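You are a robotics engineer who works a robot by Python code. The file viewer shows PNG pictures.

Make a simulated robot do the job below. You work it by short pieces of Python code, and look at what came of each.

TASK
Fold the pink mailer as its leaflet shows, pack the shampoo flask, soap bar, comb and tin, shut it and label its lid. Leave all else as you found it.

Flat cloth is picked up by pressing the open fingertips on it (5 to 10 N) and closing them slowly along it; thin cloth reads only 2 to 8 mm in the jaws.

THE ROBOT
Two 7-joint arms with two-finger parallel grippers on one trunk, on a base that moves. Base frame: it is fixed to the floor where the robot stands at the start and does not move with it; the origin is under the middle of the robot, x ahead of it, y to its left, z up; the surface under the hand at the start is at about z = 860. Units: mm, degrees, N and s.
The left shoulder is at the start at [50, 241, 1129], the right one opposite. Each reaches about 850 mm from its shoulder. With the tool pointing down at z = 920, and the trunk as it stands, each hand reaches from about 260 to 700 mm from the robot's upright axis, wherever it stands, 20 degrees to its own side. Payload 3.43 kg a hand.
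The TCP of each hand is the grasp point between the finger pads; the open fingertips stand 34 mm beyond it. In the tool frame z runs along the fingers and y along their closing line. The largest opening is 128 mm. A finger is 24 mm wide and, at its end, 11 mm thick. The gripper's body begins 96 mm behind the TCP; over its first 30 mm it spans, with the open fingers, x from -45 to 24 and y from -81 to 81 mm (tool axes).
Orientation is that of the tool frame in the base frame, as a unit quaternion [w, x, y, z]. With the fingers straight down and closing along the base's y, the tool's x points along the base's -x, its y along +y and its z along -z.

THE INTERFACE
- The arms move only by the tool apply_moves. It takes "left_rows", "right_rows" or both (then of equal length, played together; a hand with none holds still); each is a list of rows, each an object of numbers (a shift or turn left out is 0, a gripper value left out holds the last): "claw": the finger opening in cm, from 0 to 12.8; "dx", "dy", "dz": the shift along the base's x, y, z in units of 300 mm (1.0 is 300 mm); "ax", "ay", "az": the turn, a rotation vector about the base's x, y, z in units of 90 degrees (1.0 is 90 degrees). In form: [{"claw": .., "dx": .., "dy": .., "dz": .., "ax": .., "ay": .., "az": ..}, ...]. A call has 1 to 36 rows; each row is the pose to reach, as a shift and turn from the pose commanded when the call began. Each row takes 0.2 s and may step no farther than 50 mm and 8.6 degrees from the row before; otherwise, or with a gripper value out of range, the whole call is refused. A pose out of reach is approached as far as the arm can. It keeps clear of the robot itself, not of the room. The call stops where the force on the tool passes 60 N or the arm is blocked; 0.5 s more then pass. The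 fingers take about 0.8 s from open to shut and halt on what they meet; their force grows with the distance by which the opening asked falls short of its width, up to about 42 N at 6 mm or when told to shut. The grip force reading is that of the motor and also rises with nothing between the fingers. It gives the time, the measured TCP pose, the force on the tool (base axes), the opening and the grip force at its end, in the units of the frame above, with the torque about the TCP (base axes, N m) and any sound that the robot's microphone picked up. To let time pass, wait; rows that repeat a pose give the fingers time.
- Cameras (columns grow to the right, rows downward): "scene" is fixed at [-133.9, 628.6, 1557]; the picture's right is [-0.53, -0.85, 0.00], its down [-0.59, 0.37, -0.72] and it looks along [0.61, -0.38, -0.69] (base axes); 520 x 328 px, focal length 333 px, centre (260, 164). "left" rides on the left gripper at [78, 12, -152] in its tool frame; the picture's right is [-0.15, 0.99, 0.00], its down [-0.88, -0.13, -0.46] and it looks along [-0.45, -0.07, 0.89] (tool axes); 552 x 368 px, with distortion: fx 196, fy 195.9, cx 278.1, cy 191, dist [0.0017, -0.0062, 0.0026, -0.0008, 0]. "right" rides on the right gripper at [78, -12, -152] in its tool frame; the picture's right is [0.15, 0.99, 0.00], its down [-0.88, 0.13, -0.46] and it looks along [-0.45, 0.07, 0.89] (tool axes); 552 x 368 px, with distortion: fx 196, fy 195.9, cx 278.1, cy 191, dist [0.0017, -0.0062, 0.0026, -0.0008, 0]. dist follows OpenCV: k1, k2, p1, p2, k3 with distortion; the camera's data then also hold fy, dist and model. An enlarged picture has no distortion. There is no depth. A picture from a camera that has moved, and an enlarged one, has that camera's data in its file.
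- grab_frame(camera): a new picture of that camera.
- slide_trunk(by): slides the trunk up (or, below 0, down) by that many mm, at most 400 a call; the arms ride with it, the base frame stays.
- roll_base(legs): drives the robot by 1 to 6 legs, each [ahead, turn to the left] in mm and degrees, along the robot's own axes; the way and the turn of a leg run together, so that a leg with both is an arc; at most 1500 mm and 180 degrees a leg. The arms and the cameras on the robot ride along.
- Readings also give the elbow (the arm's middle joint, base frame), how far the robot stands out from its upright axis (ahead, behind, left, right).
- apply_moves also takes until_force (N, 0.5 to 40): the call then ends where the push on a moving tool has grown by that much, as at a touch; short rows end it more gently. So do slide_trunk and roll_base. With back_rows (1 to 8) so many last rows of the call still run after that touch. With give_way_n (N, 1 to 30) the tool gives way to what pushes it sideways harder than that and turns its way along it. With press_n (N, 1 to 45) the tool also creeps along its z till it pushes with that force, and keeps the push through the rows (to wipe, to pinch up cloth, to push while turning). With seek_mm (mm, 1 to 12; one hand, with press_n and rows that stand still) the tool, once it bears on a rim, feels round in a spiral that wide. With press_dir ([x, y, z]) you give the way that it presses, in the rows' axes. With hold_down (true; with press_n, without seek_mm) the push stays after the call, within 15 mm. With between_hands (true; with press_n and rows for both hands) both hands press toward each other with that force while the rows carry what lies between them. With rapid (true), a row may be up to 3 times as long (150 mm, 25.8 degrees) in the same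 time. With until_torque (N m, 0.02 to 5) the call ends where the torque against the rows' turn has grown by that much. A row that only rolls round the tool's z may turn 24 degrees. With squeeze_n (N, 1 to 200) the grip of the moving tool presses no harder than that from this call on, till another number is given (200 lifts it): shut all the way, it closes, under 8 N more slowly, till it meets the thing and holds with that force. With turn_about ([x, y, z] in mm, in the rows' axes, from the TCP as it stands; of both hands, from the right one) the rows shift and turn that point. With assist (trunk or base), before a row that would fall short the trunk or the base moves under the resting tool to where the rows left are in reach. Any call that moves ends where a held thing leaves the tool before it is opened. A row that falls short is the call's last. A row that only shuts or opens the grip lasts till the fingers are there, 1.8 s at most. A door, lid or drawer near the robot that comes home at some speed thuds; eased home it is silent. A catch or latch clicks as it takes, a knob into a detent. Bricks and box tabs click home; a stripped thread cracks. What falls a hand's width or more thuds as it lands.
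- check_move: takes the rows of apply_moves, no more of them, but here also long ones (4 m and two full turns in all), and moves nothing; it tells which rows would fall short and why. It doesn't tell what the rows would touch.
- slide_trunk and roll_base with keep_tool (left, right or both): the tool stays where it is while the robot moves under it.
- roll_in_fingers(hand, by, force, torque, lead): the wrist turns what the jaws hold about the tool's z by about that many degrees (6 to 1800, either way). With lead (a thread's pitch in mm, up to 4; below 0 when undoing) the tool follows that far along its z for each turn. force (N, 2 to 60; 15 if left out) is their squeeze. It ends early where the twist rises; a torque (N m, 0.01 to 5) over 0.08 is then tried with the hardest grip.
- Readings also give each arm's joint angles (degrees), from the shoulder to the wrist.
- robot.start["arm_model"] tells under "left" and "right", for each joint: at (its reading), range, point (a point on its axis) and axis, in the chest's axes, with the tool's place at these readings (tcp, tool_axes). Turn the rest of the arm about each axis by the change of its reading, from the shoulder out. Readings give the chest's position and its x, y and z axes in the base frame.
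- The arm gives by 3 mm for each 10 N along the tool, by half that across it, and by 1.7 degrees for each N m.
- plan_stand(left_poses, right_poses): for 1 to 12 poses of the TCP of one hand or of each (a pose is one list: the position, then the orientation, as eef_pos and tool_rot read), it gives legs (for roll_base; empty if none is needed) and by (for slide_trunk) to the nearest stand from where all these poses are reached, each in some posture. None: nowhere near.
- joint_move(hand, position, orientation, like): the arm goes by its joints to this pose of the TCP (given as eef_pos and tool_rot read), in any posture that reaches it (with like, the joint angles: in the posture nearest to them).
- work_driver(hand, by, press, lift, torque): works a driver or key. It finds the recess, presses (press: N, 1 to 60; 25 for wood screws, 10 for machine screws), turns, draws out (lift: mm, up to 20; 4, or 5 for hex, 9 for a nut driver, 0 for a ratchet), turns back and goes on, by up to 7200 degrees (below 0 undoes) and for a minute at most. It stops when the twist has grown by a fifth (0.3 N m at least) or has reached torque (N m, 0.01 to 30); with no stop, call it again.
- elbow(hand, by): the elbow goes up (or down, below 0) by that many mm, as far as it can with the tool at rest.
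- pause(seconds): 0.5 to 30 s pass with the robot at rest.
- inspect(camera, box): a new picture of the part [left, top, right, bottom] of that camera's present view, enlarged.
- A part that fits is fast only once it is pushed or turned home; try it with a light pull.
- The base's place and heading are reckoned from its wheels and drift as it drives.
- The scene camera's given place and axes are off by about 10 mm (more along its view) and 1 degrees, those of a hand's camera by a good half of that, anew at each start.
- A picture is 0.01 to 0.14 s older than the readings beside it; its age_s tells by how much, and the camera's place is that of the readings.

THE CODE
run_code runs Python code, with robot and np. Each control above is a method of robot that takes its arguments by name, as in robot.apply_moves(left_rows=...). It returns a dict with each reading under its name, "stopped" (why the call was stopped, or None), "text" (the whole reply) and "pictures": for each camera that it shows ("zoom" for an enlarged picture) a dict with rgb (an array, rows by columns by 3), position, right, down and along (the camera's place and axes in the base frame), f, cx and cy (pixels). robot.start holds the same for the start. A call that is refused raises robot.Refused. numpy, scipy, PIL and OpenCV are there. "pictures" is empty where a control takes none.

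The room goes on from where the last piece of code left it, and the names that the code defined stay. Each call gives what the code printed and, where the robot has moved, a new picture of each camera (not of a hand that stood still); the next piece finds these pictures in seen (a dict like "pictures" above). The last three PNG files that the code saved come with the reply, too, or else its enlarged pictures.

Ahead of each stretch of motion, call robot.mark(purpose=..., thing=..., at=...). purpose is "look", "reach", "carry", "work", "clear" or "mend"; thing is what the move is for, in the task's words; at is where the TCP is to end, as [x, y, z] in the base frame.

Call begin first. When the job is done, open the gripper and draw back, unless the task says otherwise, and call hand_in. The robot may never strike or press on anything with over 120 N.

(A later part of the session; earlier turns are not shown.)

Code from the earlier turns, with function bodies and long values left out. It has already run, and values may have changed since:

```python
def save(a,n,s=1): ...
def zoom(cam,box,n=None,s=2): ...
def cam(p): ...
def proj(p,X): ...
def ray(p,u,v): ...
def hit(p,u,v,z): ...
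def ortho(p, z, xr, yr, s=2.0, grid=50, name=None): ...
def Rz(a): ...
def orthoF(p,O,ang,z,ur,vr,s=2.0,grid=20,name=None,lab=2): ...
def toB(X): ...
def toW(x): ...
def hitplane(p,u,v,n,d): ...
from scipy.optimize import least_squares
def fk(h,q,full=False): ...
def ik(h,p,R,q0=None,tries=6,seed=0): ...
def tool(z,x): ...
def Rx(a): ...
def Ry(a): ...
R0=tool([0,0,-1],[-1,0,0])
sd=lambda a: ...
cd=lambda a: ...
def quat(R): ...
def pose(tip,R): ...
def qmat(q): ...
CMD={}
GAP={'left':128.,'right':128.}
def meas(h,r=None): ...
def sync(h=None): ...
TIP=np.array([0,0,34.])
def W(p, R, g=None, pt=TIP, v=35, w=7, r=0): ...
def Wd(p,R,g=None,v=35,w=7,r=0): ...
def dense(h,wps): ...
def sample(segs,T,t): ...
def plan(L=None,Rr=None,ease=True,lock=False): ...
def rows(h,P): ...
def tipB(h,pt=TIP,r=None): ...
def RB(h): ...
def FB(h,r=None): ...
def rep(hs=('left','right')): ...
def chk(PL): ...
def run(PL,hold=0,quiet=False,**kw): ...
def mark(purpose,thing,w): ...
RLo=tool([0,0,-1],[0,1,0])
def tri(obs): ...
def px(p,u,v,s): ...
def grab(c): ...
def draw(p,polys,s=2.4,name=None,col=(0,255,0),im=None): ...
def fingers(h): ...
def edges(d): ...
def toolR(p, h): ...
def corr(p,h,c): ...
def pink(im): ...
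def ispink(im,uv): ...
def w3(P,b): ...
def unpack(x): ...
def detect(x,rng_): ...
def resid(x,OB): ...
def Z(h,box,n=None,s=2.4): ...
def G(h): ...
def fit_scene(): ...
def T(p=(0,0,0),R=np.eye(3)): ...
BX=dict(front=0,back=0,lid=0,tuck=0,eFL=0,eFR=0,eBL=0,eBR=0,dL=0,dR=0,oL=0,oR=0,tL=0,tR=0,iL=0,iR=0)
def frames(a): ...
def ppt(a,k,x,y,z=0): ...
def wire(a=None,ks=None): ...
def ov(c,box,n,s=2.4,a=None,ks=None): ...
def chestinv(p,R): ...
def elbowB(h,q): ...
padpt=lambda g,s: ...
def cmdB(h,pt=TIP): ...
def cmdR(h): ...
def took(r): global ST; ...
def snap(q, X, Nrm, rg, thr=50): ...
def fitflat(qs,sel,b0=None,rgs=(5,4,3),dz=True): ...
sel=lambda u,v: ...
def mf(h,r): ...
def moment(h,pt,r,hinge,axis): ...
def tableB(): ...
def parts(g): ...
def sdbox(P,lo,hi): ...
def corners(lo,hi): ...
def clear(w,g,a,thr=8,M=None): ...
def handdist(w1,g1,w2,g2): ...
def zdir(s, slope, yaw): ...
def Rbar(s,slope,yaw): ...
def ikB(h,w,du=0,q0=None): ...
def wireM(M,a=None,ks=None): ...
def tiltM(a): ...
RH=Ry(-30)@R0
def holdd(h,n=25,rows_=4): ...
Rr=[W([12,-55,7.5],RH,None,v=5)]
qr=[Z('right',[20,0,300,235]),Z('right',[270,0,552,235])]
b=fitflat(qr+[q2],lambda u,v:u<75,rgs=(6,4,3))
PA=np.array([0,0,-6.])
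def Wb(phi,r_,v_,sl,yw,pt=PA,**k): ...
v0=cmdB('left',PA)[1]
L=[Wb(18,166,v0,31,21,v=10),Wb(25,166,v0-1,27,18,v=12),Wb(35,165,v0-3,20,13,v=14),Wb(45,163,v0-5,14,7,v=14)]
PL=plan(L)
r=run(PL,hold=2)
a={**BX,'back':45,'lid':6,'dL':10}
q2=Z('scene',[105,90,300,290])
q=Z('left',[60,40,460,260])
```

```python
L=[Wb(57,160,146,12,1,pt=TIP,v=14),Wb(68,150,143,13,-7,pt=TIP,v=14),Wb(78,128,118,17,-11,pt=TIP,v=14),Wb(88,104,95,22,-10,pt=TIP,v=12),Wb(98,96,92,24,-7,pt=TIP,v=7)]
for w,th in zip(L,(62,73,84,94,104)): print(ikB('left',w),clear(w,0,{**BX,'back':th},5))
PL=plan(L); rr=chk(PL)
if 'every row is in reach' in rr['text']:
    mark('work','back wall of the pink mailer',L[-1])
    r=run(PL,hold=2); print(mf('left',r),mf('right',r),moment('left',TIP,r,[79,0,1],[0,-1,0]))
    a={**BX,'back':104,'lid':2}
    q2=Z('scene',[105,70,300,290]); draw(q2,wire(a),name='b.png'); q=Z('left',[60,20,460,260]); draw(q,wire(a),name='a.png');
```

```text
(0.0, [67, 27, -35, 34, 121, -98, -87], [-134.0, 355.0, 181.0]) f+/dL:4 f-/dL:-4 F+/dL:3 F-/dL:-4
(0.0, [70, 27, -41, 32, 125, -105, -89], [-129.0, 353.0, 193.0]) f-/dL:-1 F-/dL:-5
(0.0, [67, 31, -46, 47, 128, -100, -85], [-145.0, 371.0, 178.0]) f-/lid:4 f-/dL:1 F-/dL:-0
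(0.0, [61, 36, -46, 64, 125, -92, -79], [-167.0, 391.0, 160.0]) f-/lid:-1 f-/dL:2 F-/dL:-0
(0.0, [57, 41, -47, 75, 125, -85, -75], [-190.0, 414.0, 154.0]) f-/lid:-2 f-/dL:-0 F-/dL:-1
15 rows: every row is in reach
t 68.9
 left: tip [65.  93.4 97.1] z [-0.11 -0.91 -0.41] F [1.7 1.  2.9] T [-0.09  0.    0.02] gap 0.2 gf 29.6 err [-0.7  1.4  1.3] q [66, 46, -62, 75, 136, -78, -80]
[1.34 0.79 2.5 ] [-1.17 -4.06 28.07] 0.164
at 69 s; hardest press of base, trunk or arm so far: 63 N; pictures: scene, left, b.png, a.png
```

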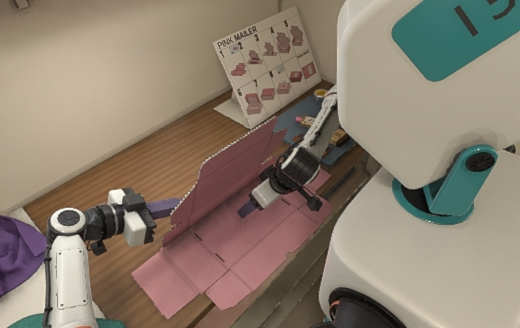

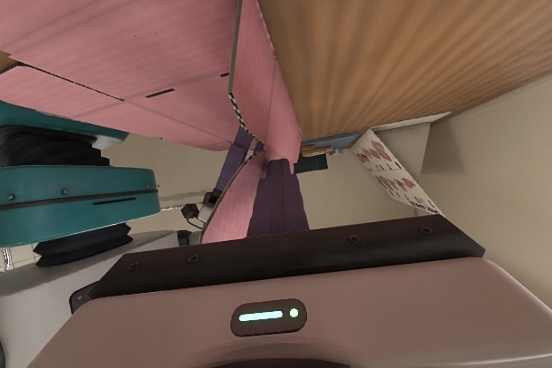

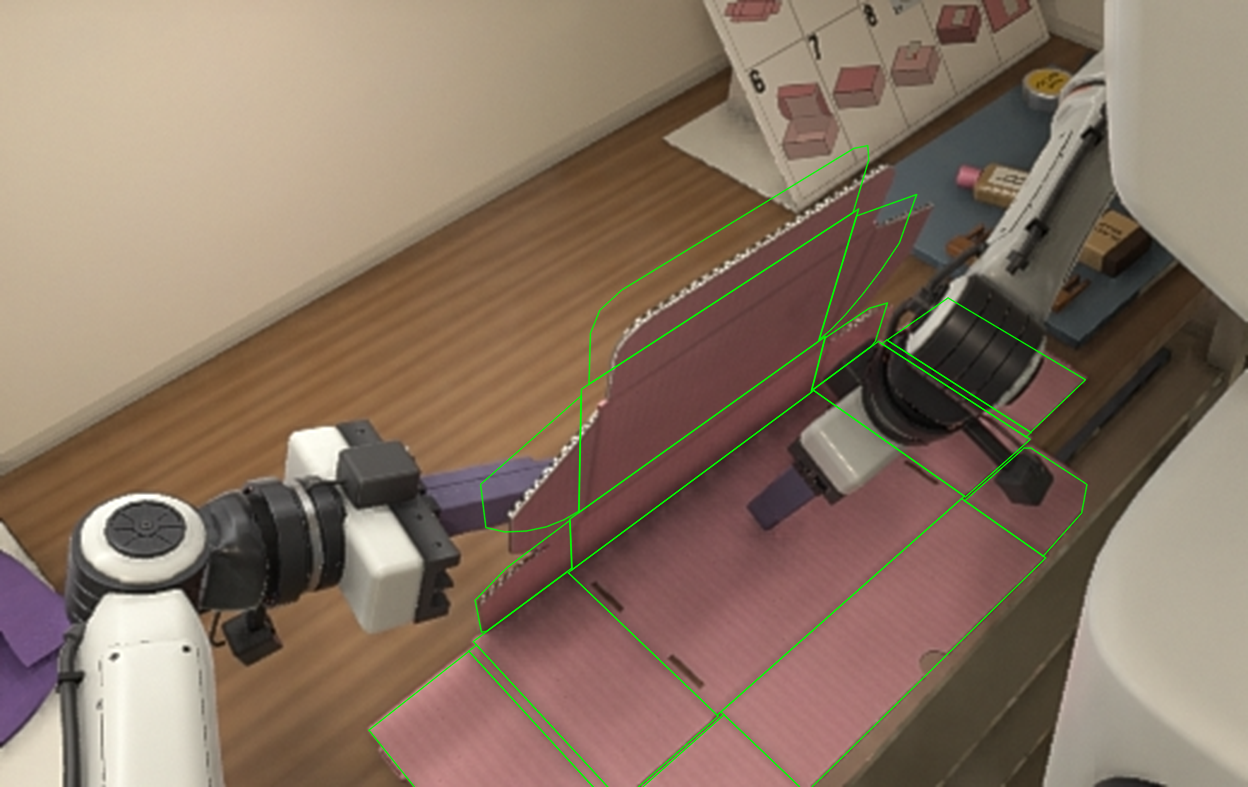

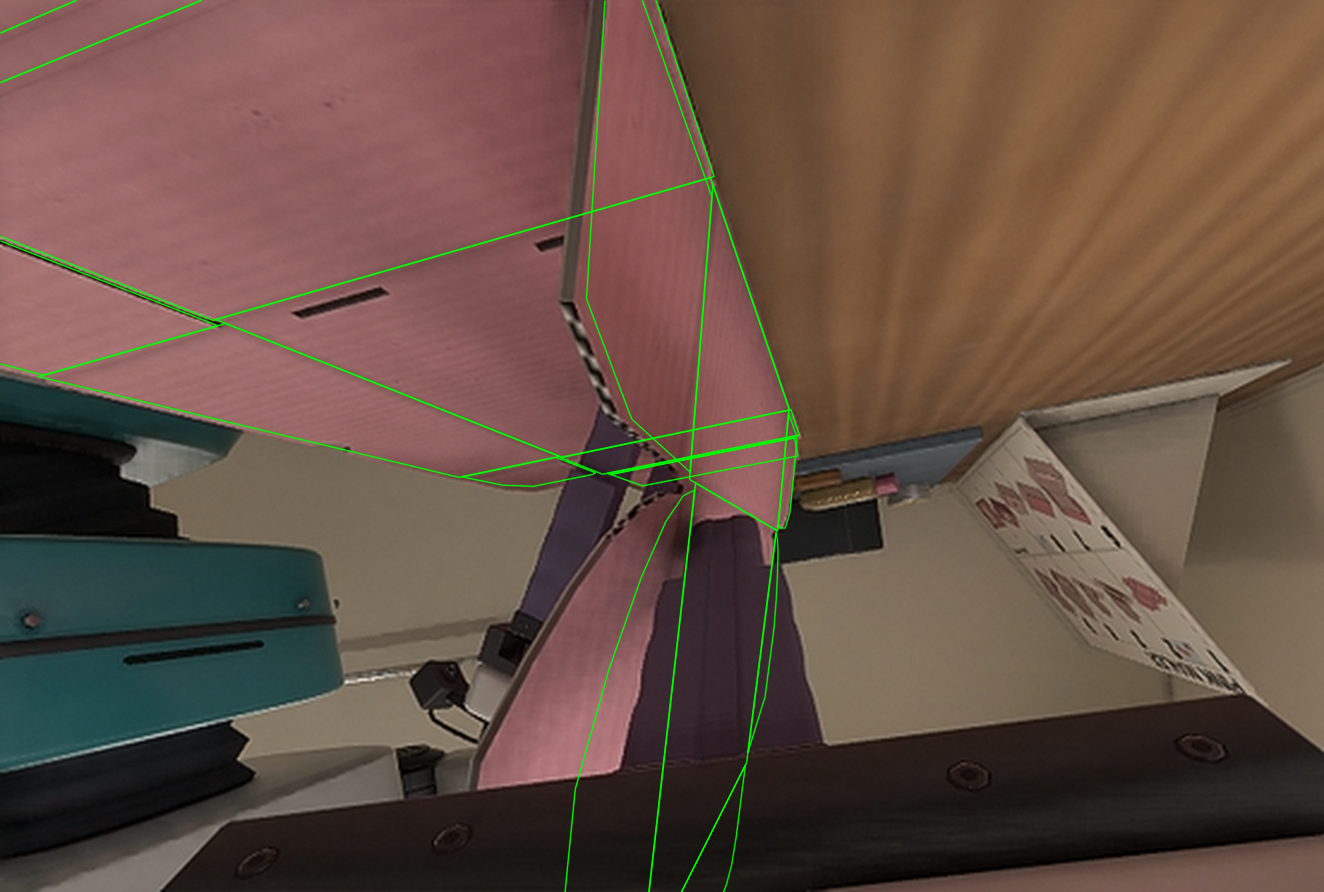

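```python
L=[W([98,100,96],Rbar(1,24,-7),0,v=10,r=1),W([112,150,98],Rbar(1,26,-3),0,v=20)]
mark('clear','back wall of the pink mailer',L[-1]); r=run(plan(L))
a={**BX,'back':90,'lid':0}
q2=Z('scene',[105,70,300,290]); draw(q2,wire(a),name='b.png'); q=Z('left',[60,20,460,260]); draw(q,wire(a),name='a.png');
```

```text
t 70.8
 left: tip [109.4 149.9  98.7] z [-0.05 -0.9  -0.44] F [-0.8 -0.1 -0.7] T [ 0.04 -0.02  0.01] gap 0.2 gf 29.7 err [-2.6 -0.1  0.7] q [70, 43, -63, 59, 134, -86, -84]
at 71 s; hardest press of base, trunk or arm so far: 63 N; pictures: scene, left, b.png, a.png
```

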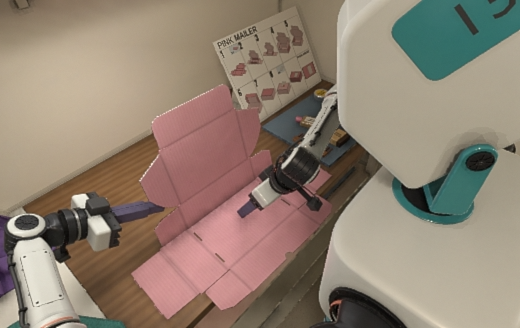

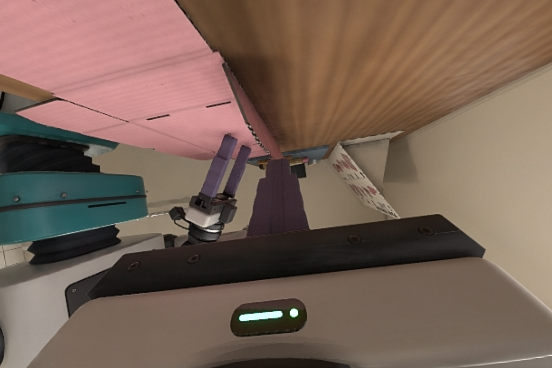

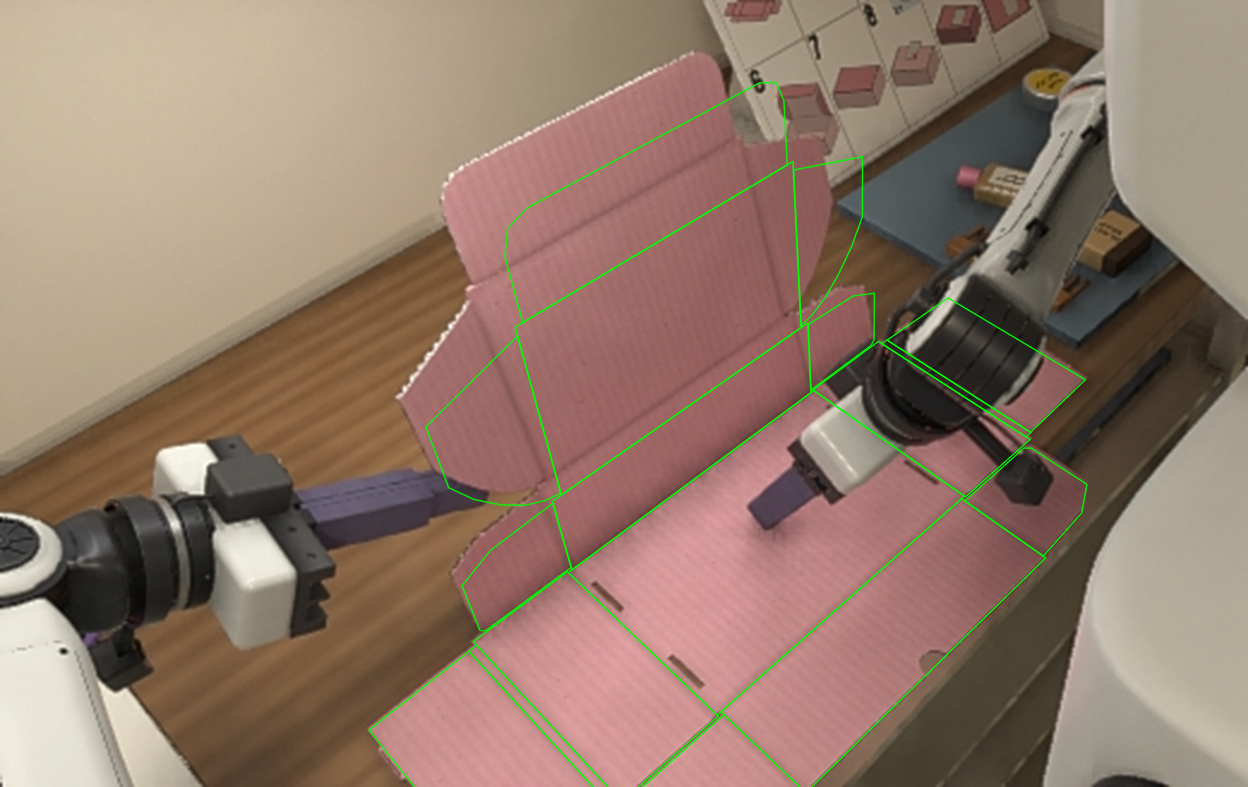

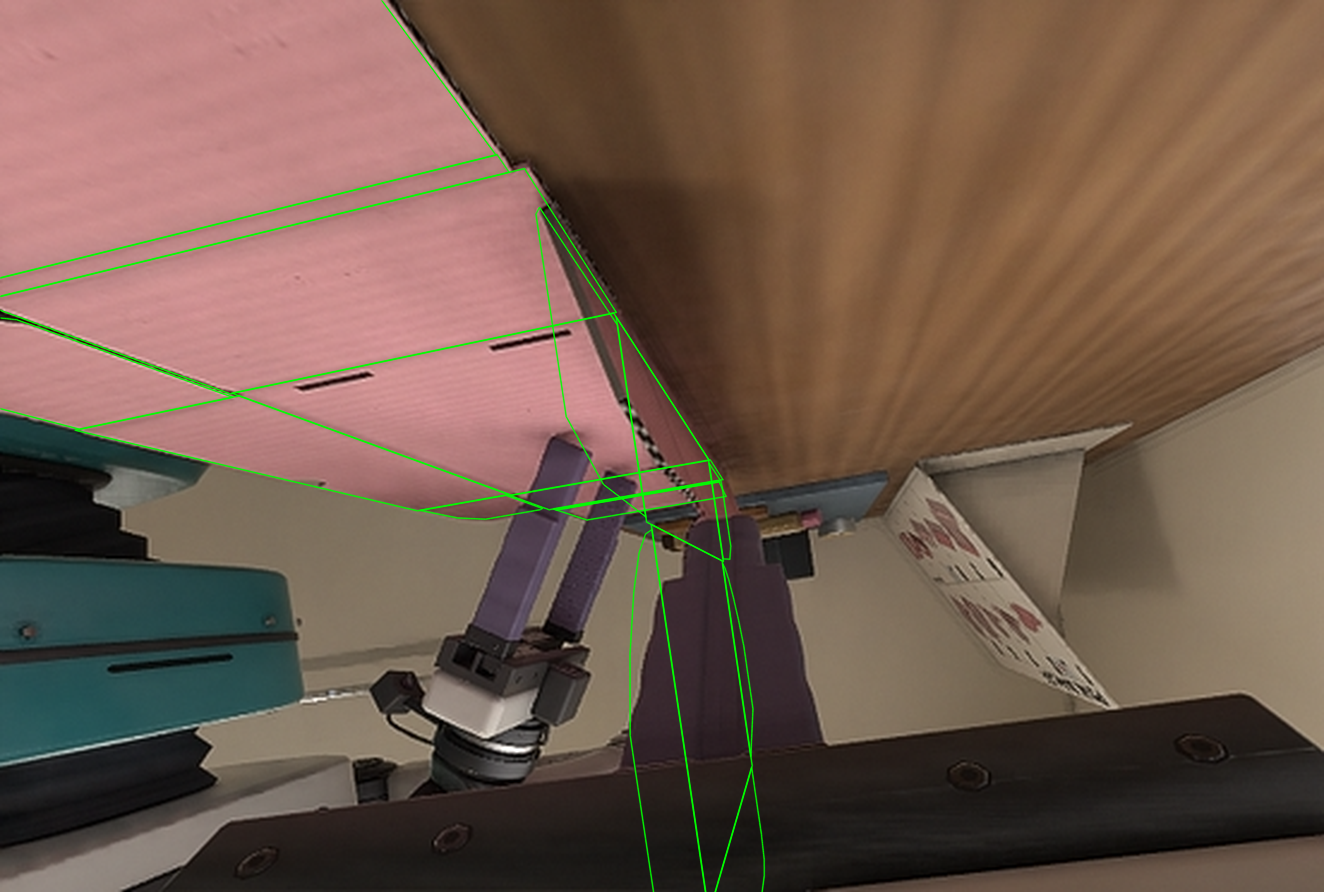

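```python
def fitang(obs,ks,a0=None,s=2.4,pose=False):
    a=dict(a0 or BX); x0=np.array([a[k] for k in ks]+([0,0,0] if pose else []),float)
    def f(x):
        a.update(zip(ks,x)); F=frames(a); M=T((x[-3],x[-2],0),Rz(x[-1])) if pose else np.eye(4); out=[]
        for q,u,v,k,xx,yy in obs:
            X=toW((M@F[k]@[xx,yy,0,1])[:3]); out.append((proj(q,X)-((np.array([u,v])+.5)/s-.5))/q['f']*np.linalg.norm(X-q['position']))
        return np.r_[np.concatenate(out),(x-x0)*.02]
    r=least_squares(f,x0); a.update(zip(ks,r.x)); print({k:round(float(a[k]),1) for k in ks},r.x[-3:].round(1) if pose else '',np.linalg.norm(r.fun[:2*len(obs)].reshape(-1,2),axis=1).round(1)); return a
a=fitang([(q2,468,288,'lid',153,112),(q2,398,397,'dL',122,68),(q2,450,572,'eBL',59,74.7),(q,622,402,'eBL',59,74.7),(q2,740,138,'lid',153,-112),(q2,820,135,'dR',122,-68),(q2,863,287,'eBR',59,-74.7)],['back','lid','dL','dR','eBL'],a)
print(clear(dict(zip('pR',meas('left'))),0,a))
```

```text
{'back': 78.1, 'lid': -2.3, 'dL': 11.0, 'dR': 2.0, 'eBL': -2.3}  [3.4 1.  1.  1.1 0.4 2.7 0.1]
f-/dL:1 F-/dL:6
at 71 s; hardest press of base, trunk or arm so far: 63 N; pictures: none, as the robot has not moved
```

```python
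def Wn(th,r_,v_,sl,yw,off=13.0,**k):
    return W([79+r_*cd(th)+off*sd(th),v_,.8+r_*sd(th)-off*cd(th)],Rbar(1,sl,yw),0,**k)
L=[W([116,140,85],Rbar(1,26,-10),0,v=20,r=1),Wn(76,66,96,27,-14,off=15,v=20,r=.7),Wn(90,64,95,27,-12,v=10),Wn(105,64,95,28,-8,v=9),Wn(120,64,95,29,-4,off=14,v=7)]
wr=dict(zip('pR',meas('right')))
for w,th in zip(L,(78,78,90,105,120)): print(ikB('left',w),clear(w,0,{**BX,'back':th},5),handdist(w,0,wr,89))
print(clear(wr,89,{**BX,'back':120,'lid':3}))
PL=plan(L); rr=chk(PL)
if 'every row is in reach' in rr['text']:
    mark('work','back wall of the pink mailer',L[-1])
    r=run(PL,hold=2); print(mf('left',r),mf('right',r),moment('left',TIP,r,[79,0,1],[0,-1,0]))
    a={**BX,'back':120,'lid':2,'dL':10}
    q2=Z('scene',[105,70,300,290]); draw(q2,wire(a),name='b.png'); q=Z('left',[60,20,460,260]); draw(q,wire(a),name='a.png');
```

```text
(0.0, [69, 32, -52, 44, 123, -99, -89], [-142.0, 374.0, 189.0]) f-/dL:4 167
(0.0, [68, 27, -53, 45, 121, -97, -90], [-132.0, 351.0, 179.0]) f-/back:3 f-/lid:3 F-/dL:1 126
(0.0, [64, 33, -53, 57, 123, -92, -85], [-154.0, 379.0, 168.0]) f-/back:1 f-/lid:1 F-/eBL:3 f-/dL:4 F-/dL:1 114
(0.0, [60, 40, -52, 71, 123, -85, -78], [-181.0, 408.0, 160.0]) f-/back:0 f-/lid:4 f-/eBL:4 F-/eBL:2 F-/dL:4 103
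(0.0, [56, 45, -51, 81, 122, -78, -73], [-206.0, 430.0, 157.0]) f-/back:-0 f-/eBL:5 F-/eBL:4 94
f+/floor:2 f-/floor:2 body/lid:3 wrist/lid:-4 body/tuck:6 wrist/tuck:-7 body/dR:3 wrist/dR:8 f+/table:3 f-/table:3
12 rows: every row is in reach
t 73.7
 left: tip [57.9 95.4 64.1] z [-0.05 -0.87 -0.49] F [ 4.5  0.4 -2. ] T [ 0.04 -0.12  0.12] gap 0.2 gf 29.7 err [-1.7  0.3  1. ] q [63, 49, -64, 82, 131, -72, -77]
[ 3.77 -0.68 -0.82] [-2.   -3.57 28.93] 0.22
at 74 s; hardest press of base, trunk or arm so far: 63 N; pictures: scene, left, b.png, a.png
```

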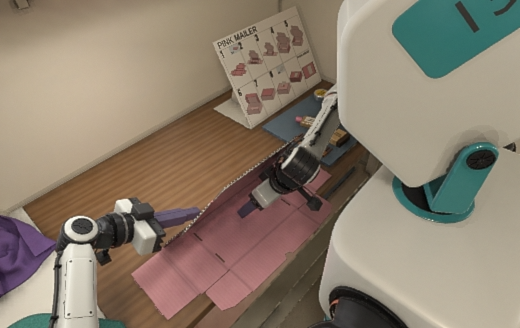

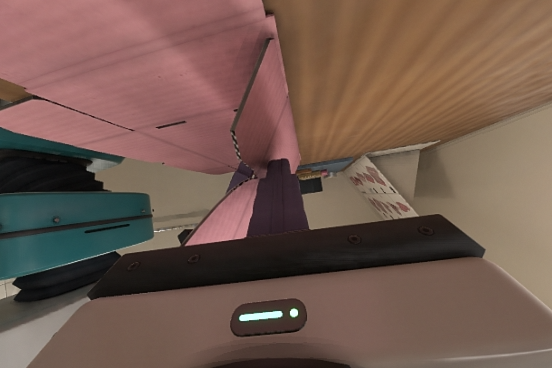

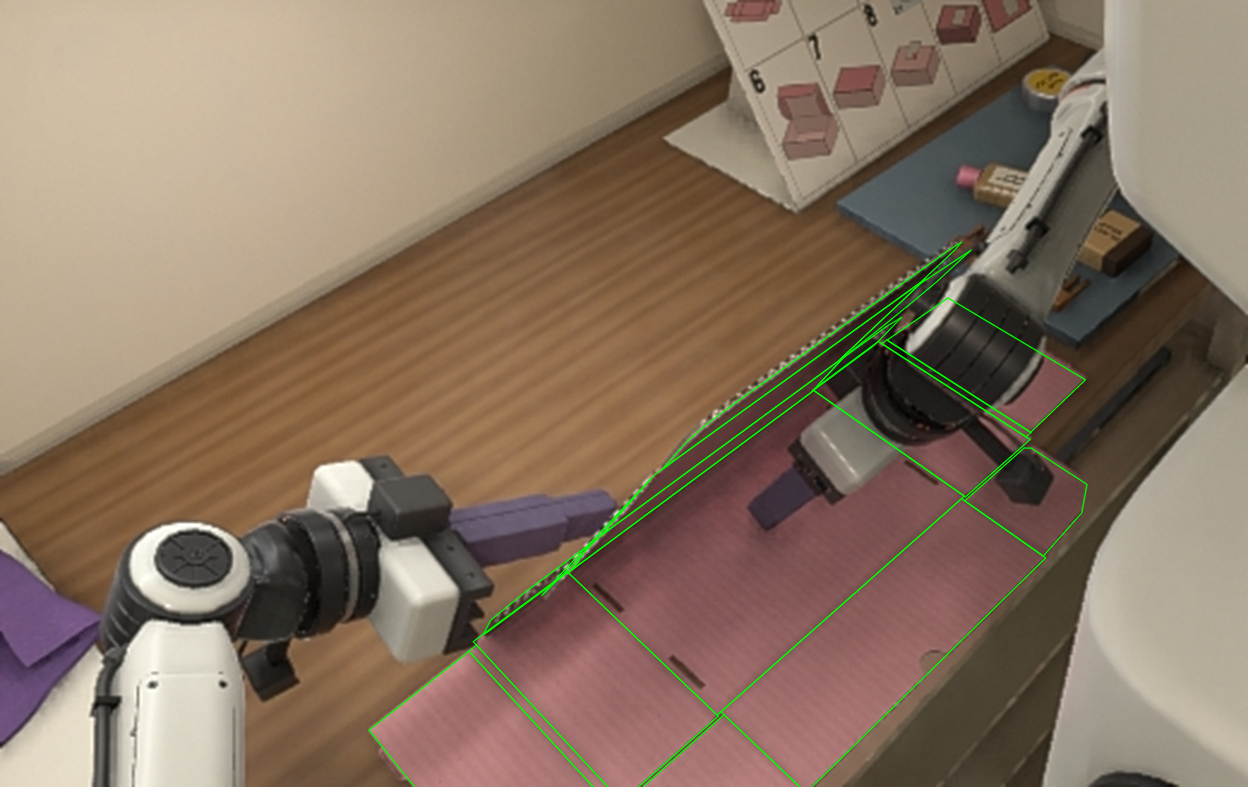

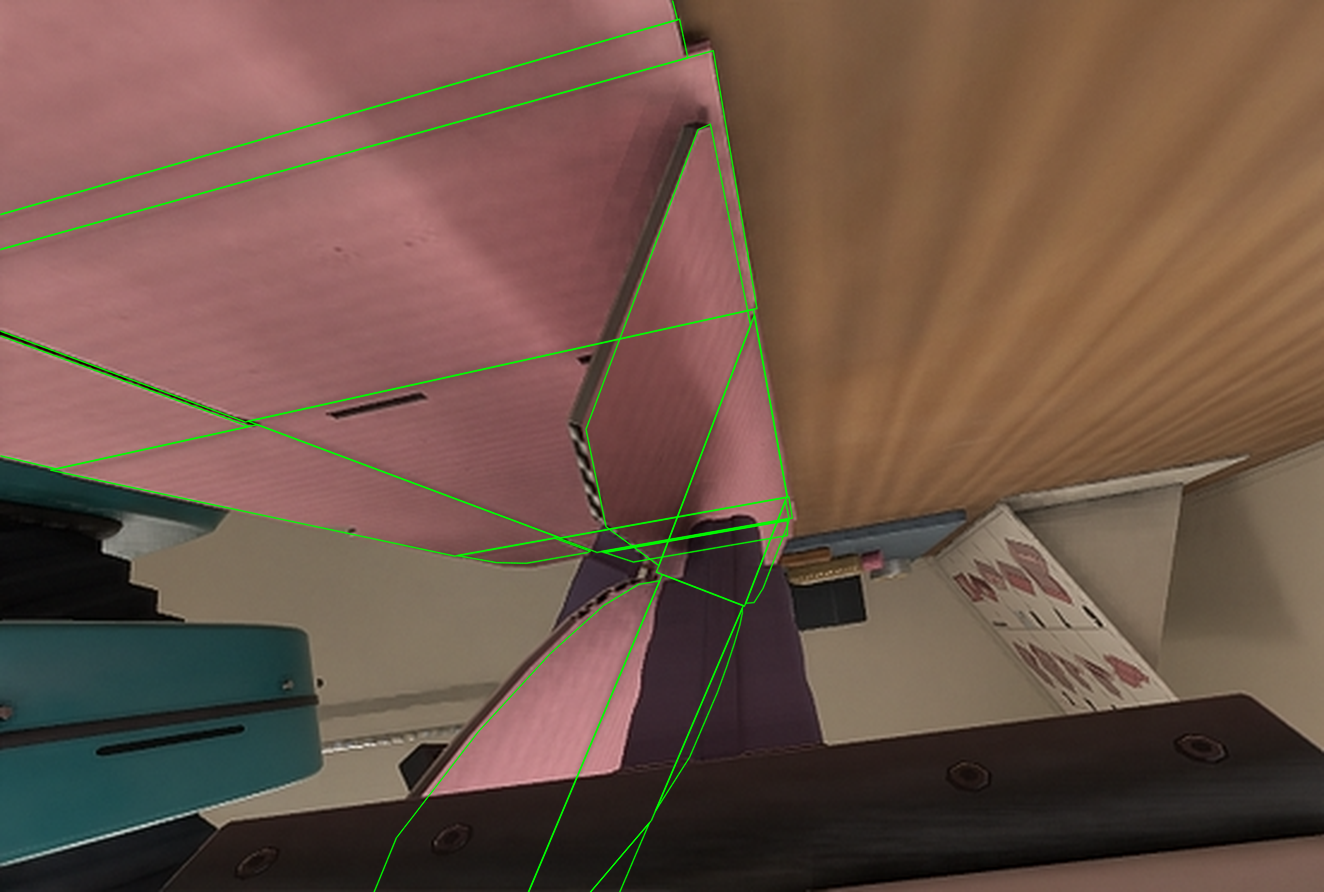

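```python
L=[Wn(100,64,96,28,-8,v=11),Wn(80,64,100,27,-12,off=16,v=12,r=1),W([112,135,68],Rbar(1,27,-10),0,v=20)]
mark('clear','back wall of the pink mailer',L[-1]); r=run(plan(L))
a={**BX,'back':90,'lid':0,'dL':10}
q2=Z('scene',[105,70,300,290]); draw(q2,wire(a),name='b.png'); q=Z('left',[60,20,460,260]); draw(q,wire(a),name='a.png');
```

```text
t 76.3
 left: tip [111.2 135.6  67.8] z [-0.15 -0.88 -0.45] F [1.7 0.1 0.2] T [-0.04  0.01  0.07] gap 0.2 gf 29.8 err [-0.9  0.6 -0.2] q [71, 35, -65, 47, 132, -93, -92]
at 76 s; hardest press of base, trunk or arm so far: 63 N; pictures: scene, left, b.png, a.png
```

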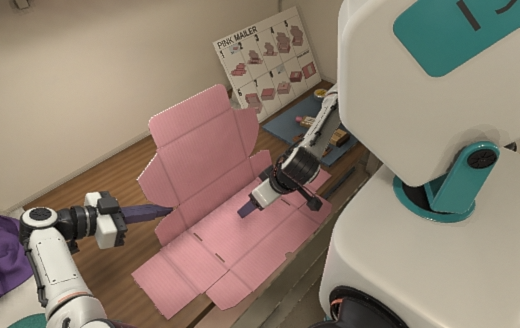

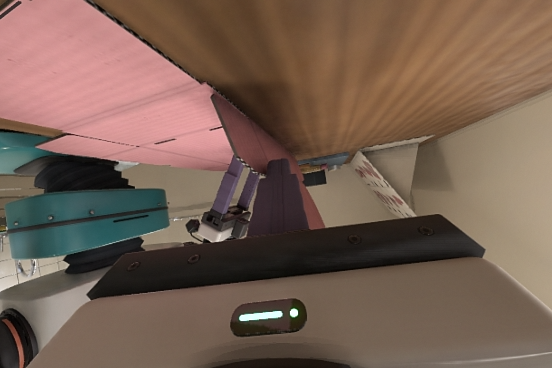

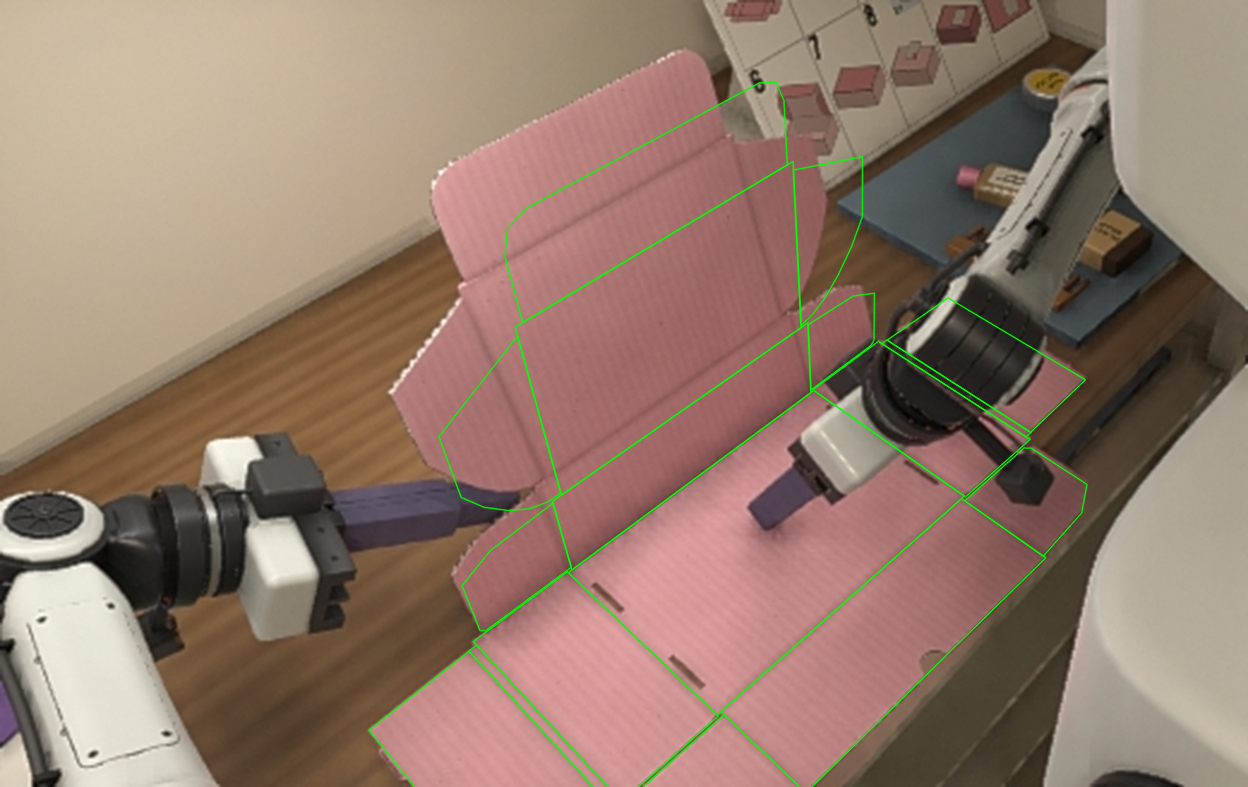

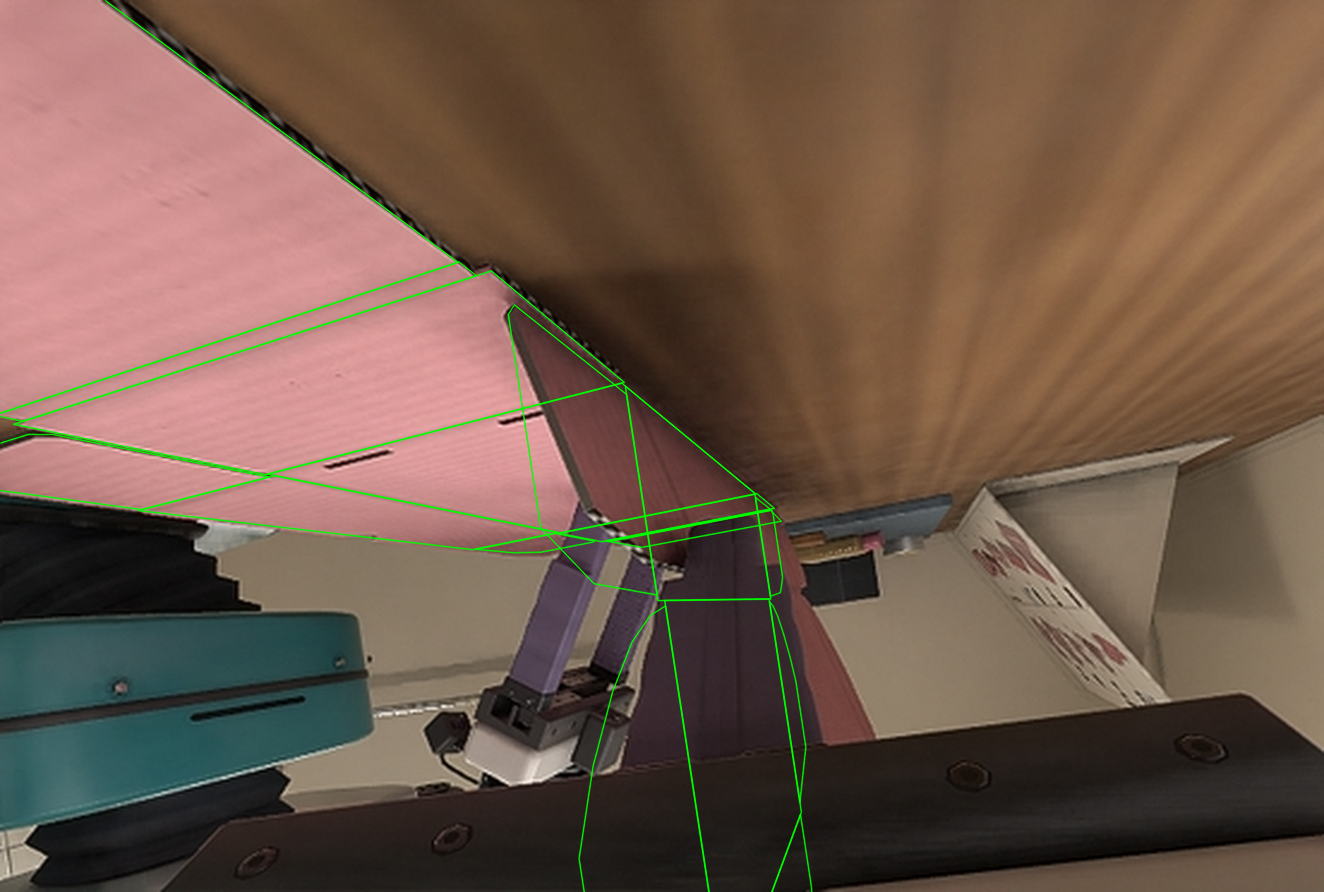

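```python
a=fitang([(q2,458,285,'lid',153,112),(q2,390,393,'dL',122,68),(q2,452,574,'eBL',59,74.7),(q,590,512,'eBL',59,74.7),(q2,730,136,'lid',153,-112),(q2,812,138,'dR',122,-68),(q2,862,287,'eBR',59,-74.7)],['back','lid','dL','dR','eBL'],a)
print(clear(dict(zip('pR',meas('left'))),0,a,15))
q3=Z('left',[215,120,335,240],'a.png'); q4=Z('scene',[135,180,195,240],'b.png')
```

```text
{'back': 76.9, 'lid': -4.7, 'dL': 10.9, 'dR': 3.5, 'eBL': 0.2}  [2.4 0.1 0.9 0.3 0.3 1.  0.2]
f-/back:13 f+/eBL:14 f-/eBL:4 F-/eBL:6 f+/dL:15 f-/dL:7 F-/dL:13
at 76 s; hardest press of base, trunk or arm so far: 63 N; pictures: a.png, b.png
```

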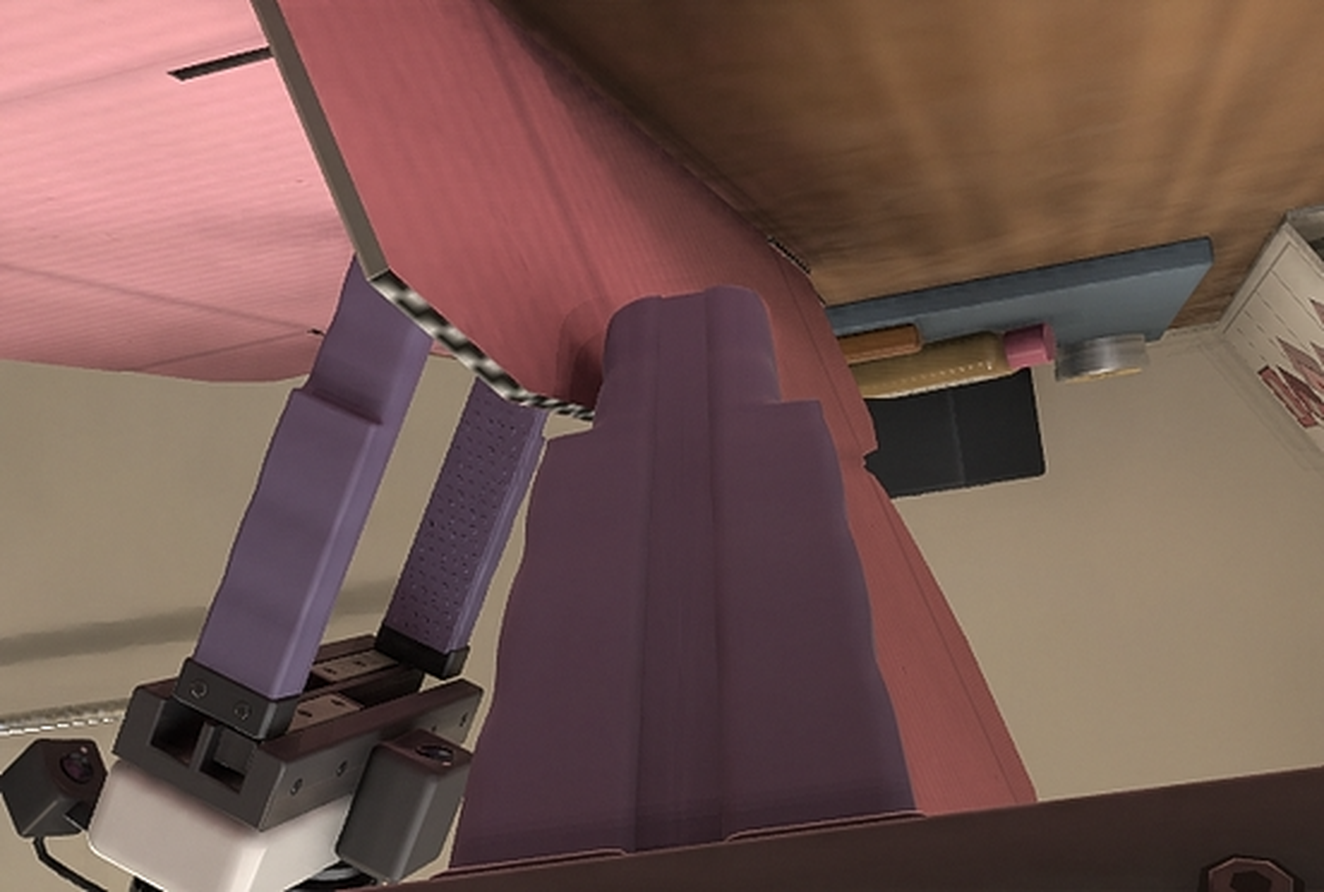

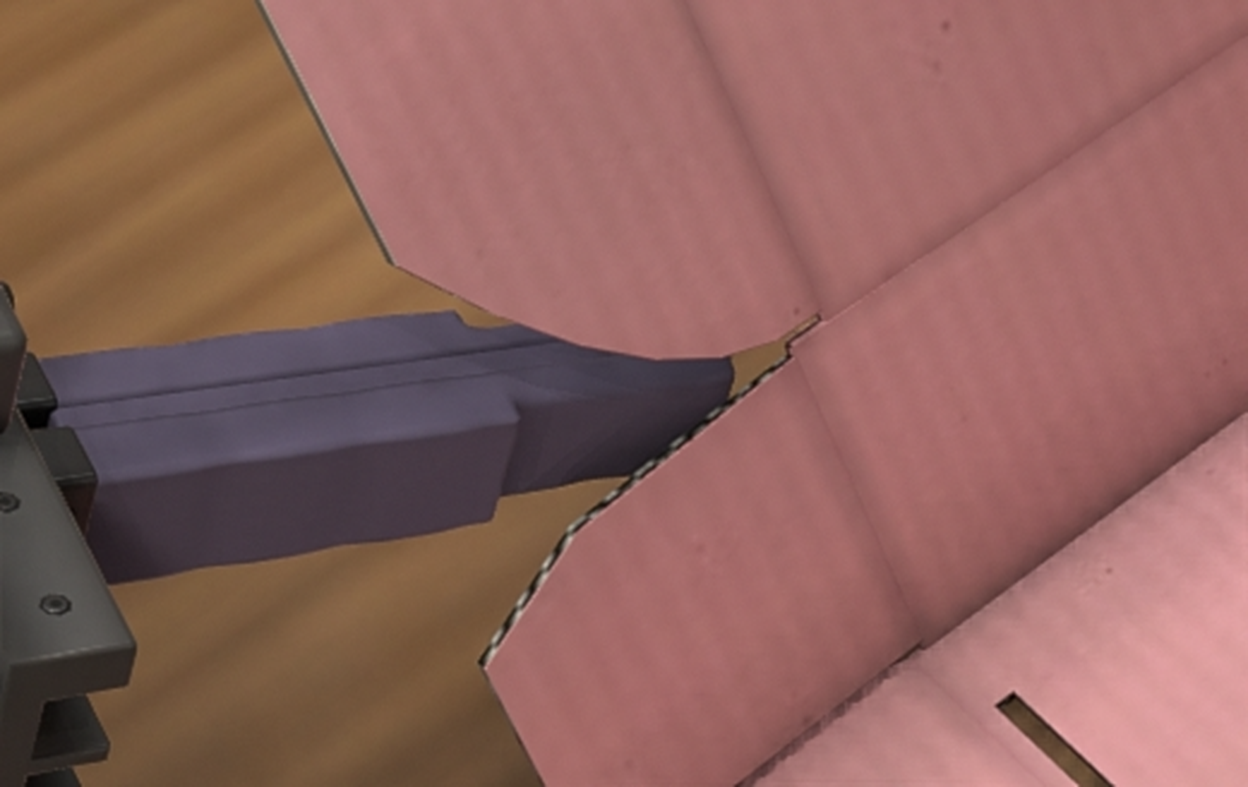

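```python
BX.update(back=77,lid=-4.7,dL=10,dR=3)
def sweep(h,P,a=None,thr=4,other=None,every=1):
    for i,(p,R,g) in enumerate(P):
        if i%every: continue
        w=dict(p=p,R=R); s=clear(w,g,a or BX,thr); hd=handdist(w,g,dict(zip('pR',meas(other))),GAP[other]) if other else 999
        if s or hd<30: print('  row',i,toB(p+R@TIP).round(),s,hd)
PC=lambda g:np.array([0,-g/2,14.])
RF20=Ry(-20)@RLo
L=[W([122,232,95],Rbar(1,32,-3),0,v=30,r=1.5),W([0,225,95],Rbar(1,62,8),30,v=40,r=2),W([-168,110,55],Ry(-15)@RLo,100,pt=PC(100),v=40,r=1.5),W([-166,100,1],RF20,100,pt=PC(100),v=18)]
print(ikB('left',L[-1])); PL=plan(L); sweep('left',PL['left'],other='right'); rr=chk(PL)
```

```text
(9.8, [103, 33, -108, 143, 70, -81, 19], [-138.0, 378.0, 334.0])
  row 14 [-113.  105.   24.] f-/table:6 40
  row 15 [-113.  102.    8.] f-/table:-12 37
  row 16 [-112.  100.   -1.] f-/table:-22 F-/table:8 35
17 rows: left hand would fall short: row 16, 17 (row 16: joint 4 at its end (1 is at the shoulder); short by 18.0 mm and 2.0 degrees; the last pose is in reach with the trunk moved by 50.0 mm; with assist the robot looks for a place from which the rows are in reach)
at 76 s; hardest press of base, trunk or arm so far: 63 N; pictures: scene
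```

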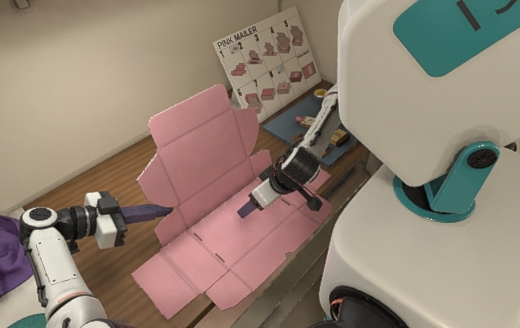

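```python
PC=lambda g:np.array([0,-g/2,18.])
RF12=Ry(-12)@RLo
L=[W([122,232,95],Rbar(1,32,-3),0,v=30,r=1.5),W([0,225,95],Rbar(1,62,8),40,v=40,r=2),W([-166,105,55],Ry(-9)@RLo,128,pt=PC(128),v=40,r=1.5),W([-164,95,1],RF12,128,pt=PC(128),v=18)]
print(ikB('left',L[-1])); PL=plan(L); sweep('left',PL['left'],other='right'); rr=chk(PL)
if 'every row is in reach' in rr['text']:
    mark('reach','front wall of the pink mailer',L[-1]); r=run(PL); print(tipB('left',PC(128)).round(1))
    q=Z('left',[150,60,400,240]); draw(q,wire()+fingers('left'),name='a.png');
```

```text
(0.0, [99, 37, -102, 136, 78, -82, 8], [-144.0, 391.0, 314.0])
  row 14 [-99. 100.  24.] f-/table:10 34
  row 15 [-98.  97.   7.] f-/table:-8 31
  row 16 [-98.  95.  -1.] f+/table:12 f-/table:-17 29
17 rows: every row is in reach
t 80.7
 left: tip [-99.1  93.7  -2.1] z [ 0.21  0.   -0.98] F [0.2 0.5 0.6] T [ 0.    0.01 -0.02] gap 128.1 gf 0.1 err [-1.  -1.3 -0.7] q [86, 37, -88, 136, 75, -93, 5]
[-165.    93.8    0.3]
at 81 s; hardest press of base, trunk or arm so far: 63 N; pictures: scene, left, a.png
```

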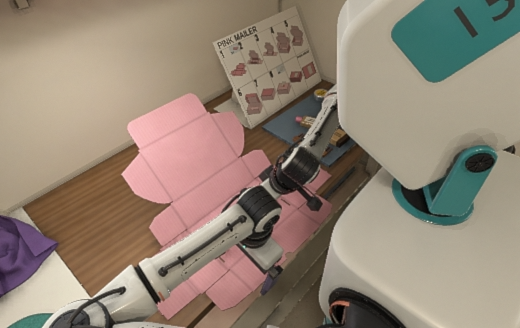

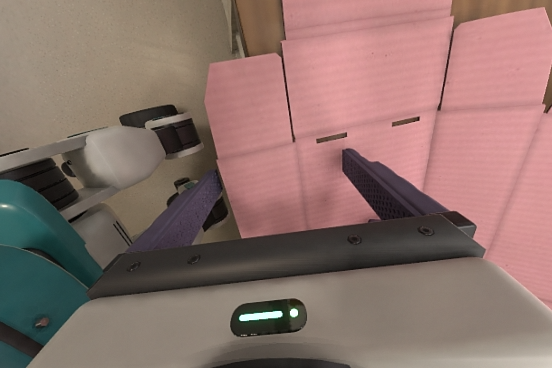

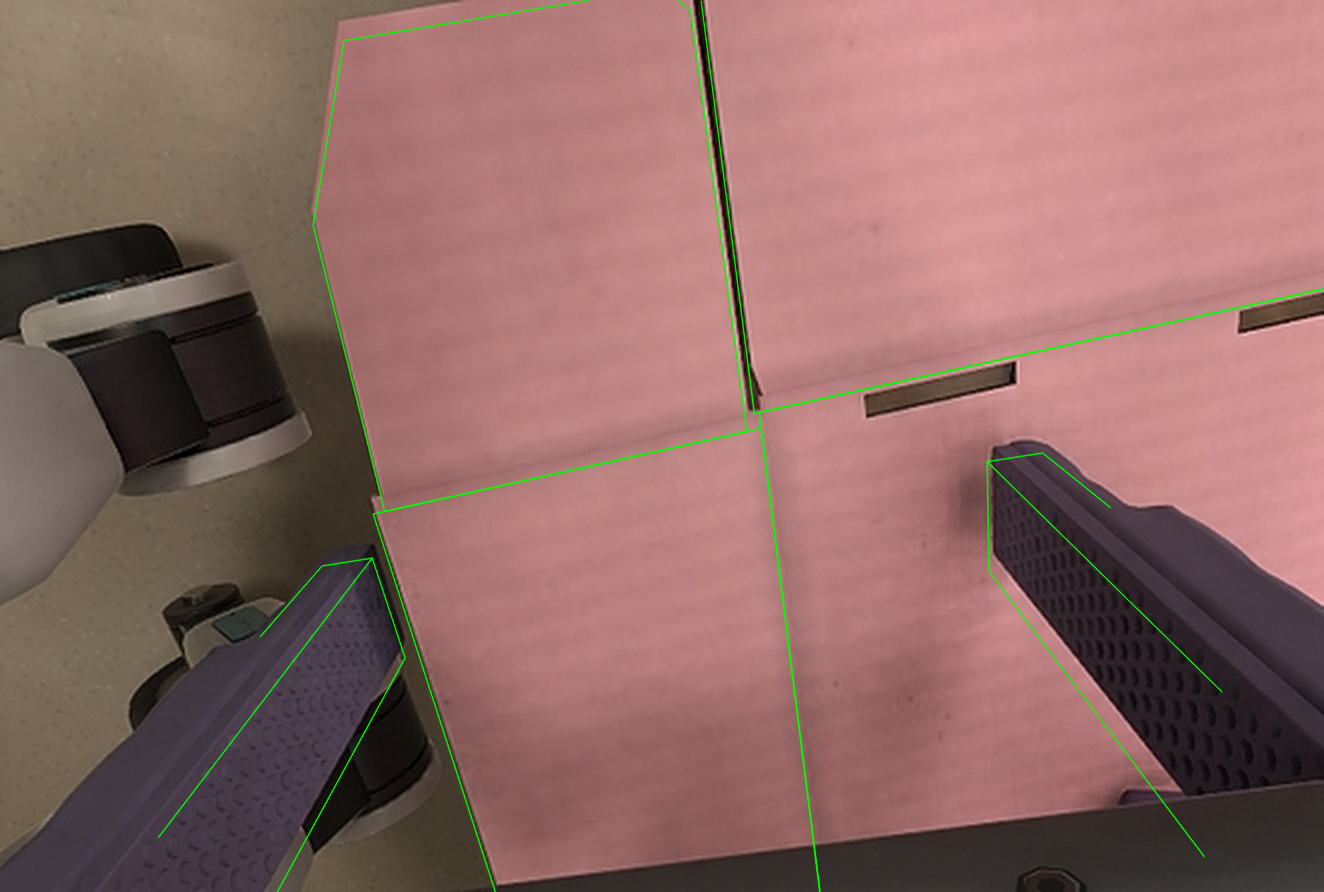

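```python
def Wf(th,r_,tilt,g,**k): return W([-79-r_*cd(th),95,1+r_*sd(th)],Ry(-tilt)@RLo,g,pt=PC(g),**k)
L=[Wf(0,74.5,12,128,v=5),Wf(5,73.8,12,128,v=4),Wf(15,73.5,12,128,v=6),Wf(25,73.5,12,128,v=7),Wf(38,74.5,12,128,v=8)]
mark('work','front wall of the pink mailer',L[-1])
r=run(plan(L,ease=False)); F=FB('left'); print(tipB('left',PC(128)).round(1))
q=Z('left',[150,60,400,240]); draw(q,wire({**BX,'front':38}),name='a.png');
```

```text
t 83.1
 left: tip [-75.   96.   42.8] z [ 0.2   0.   -0.98] F [-4.4  1.1 -1.6] T [ 0.03  0.04 -0.07] gap 128.1 gf 0.1 err [-3.1  0.9 -1.7] q [90, 37, -83, 131, 84, -96, 0]
[-140.9   96.6   45.5]
at 83 s; hardest press of base, trunk or arm so far: 63 N; pictures: scene, left, a.png
```

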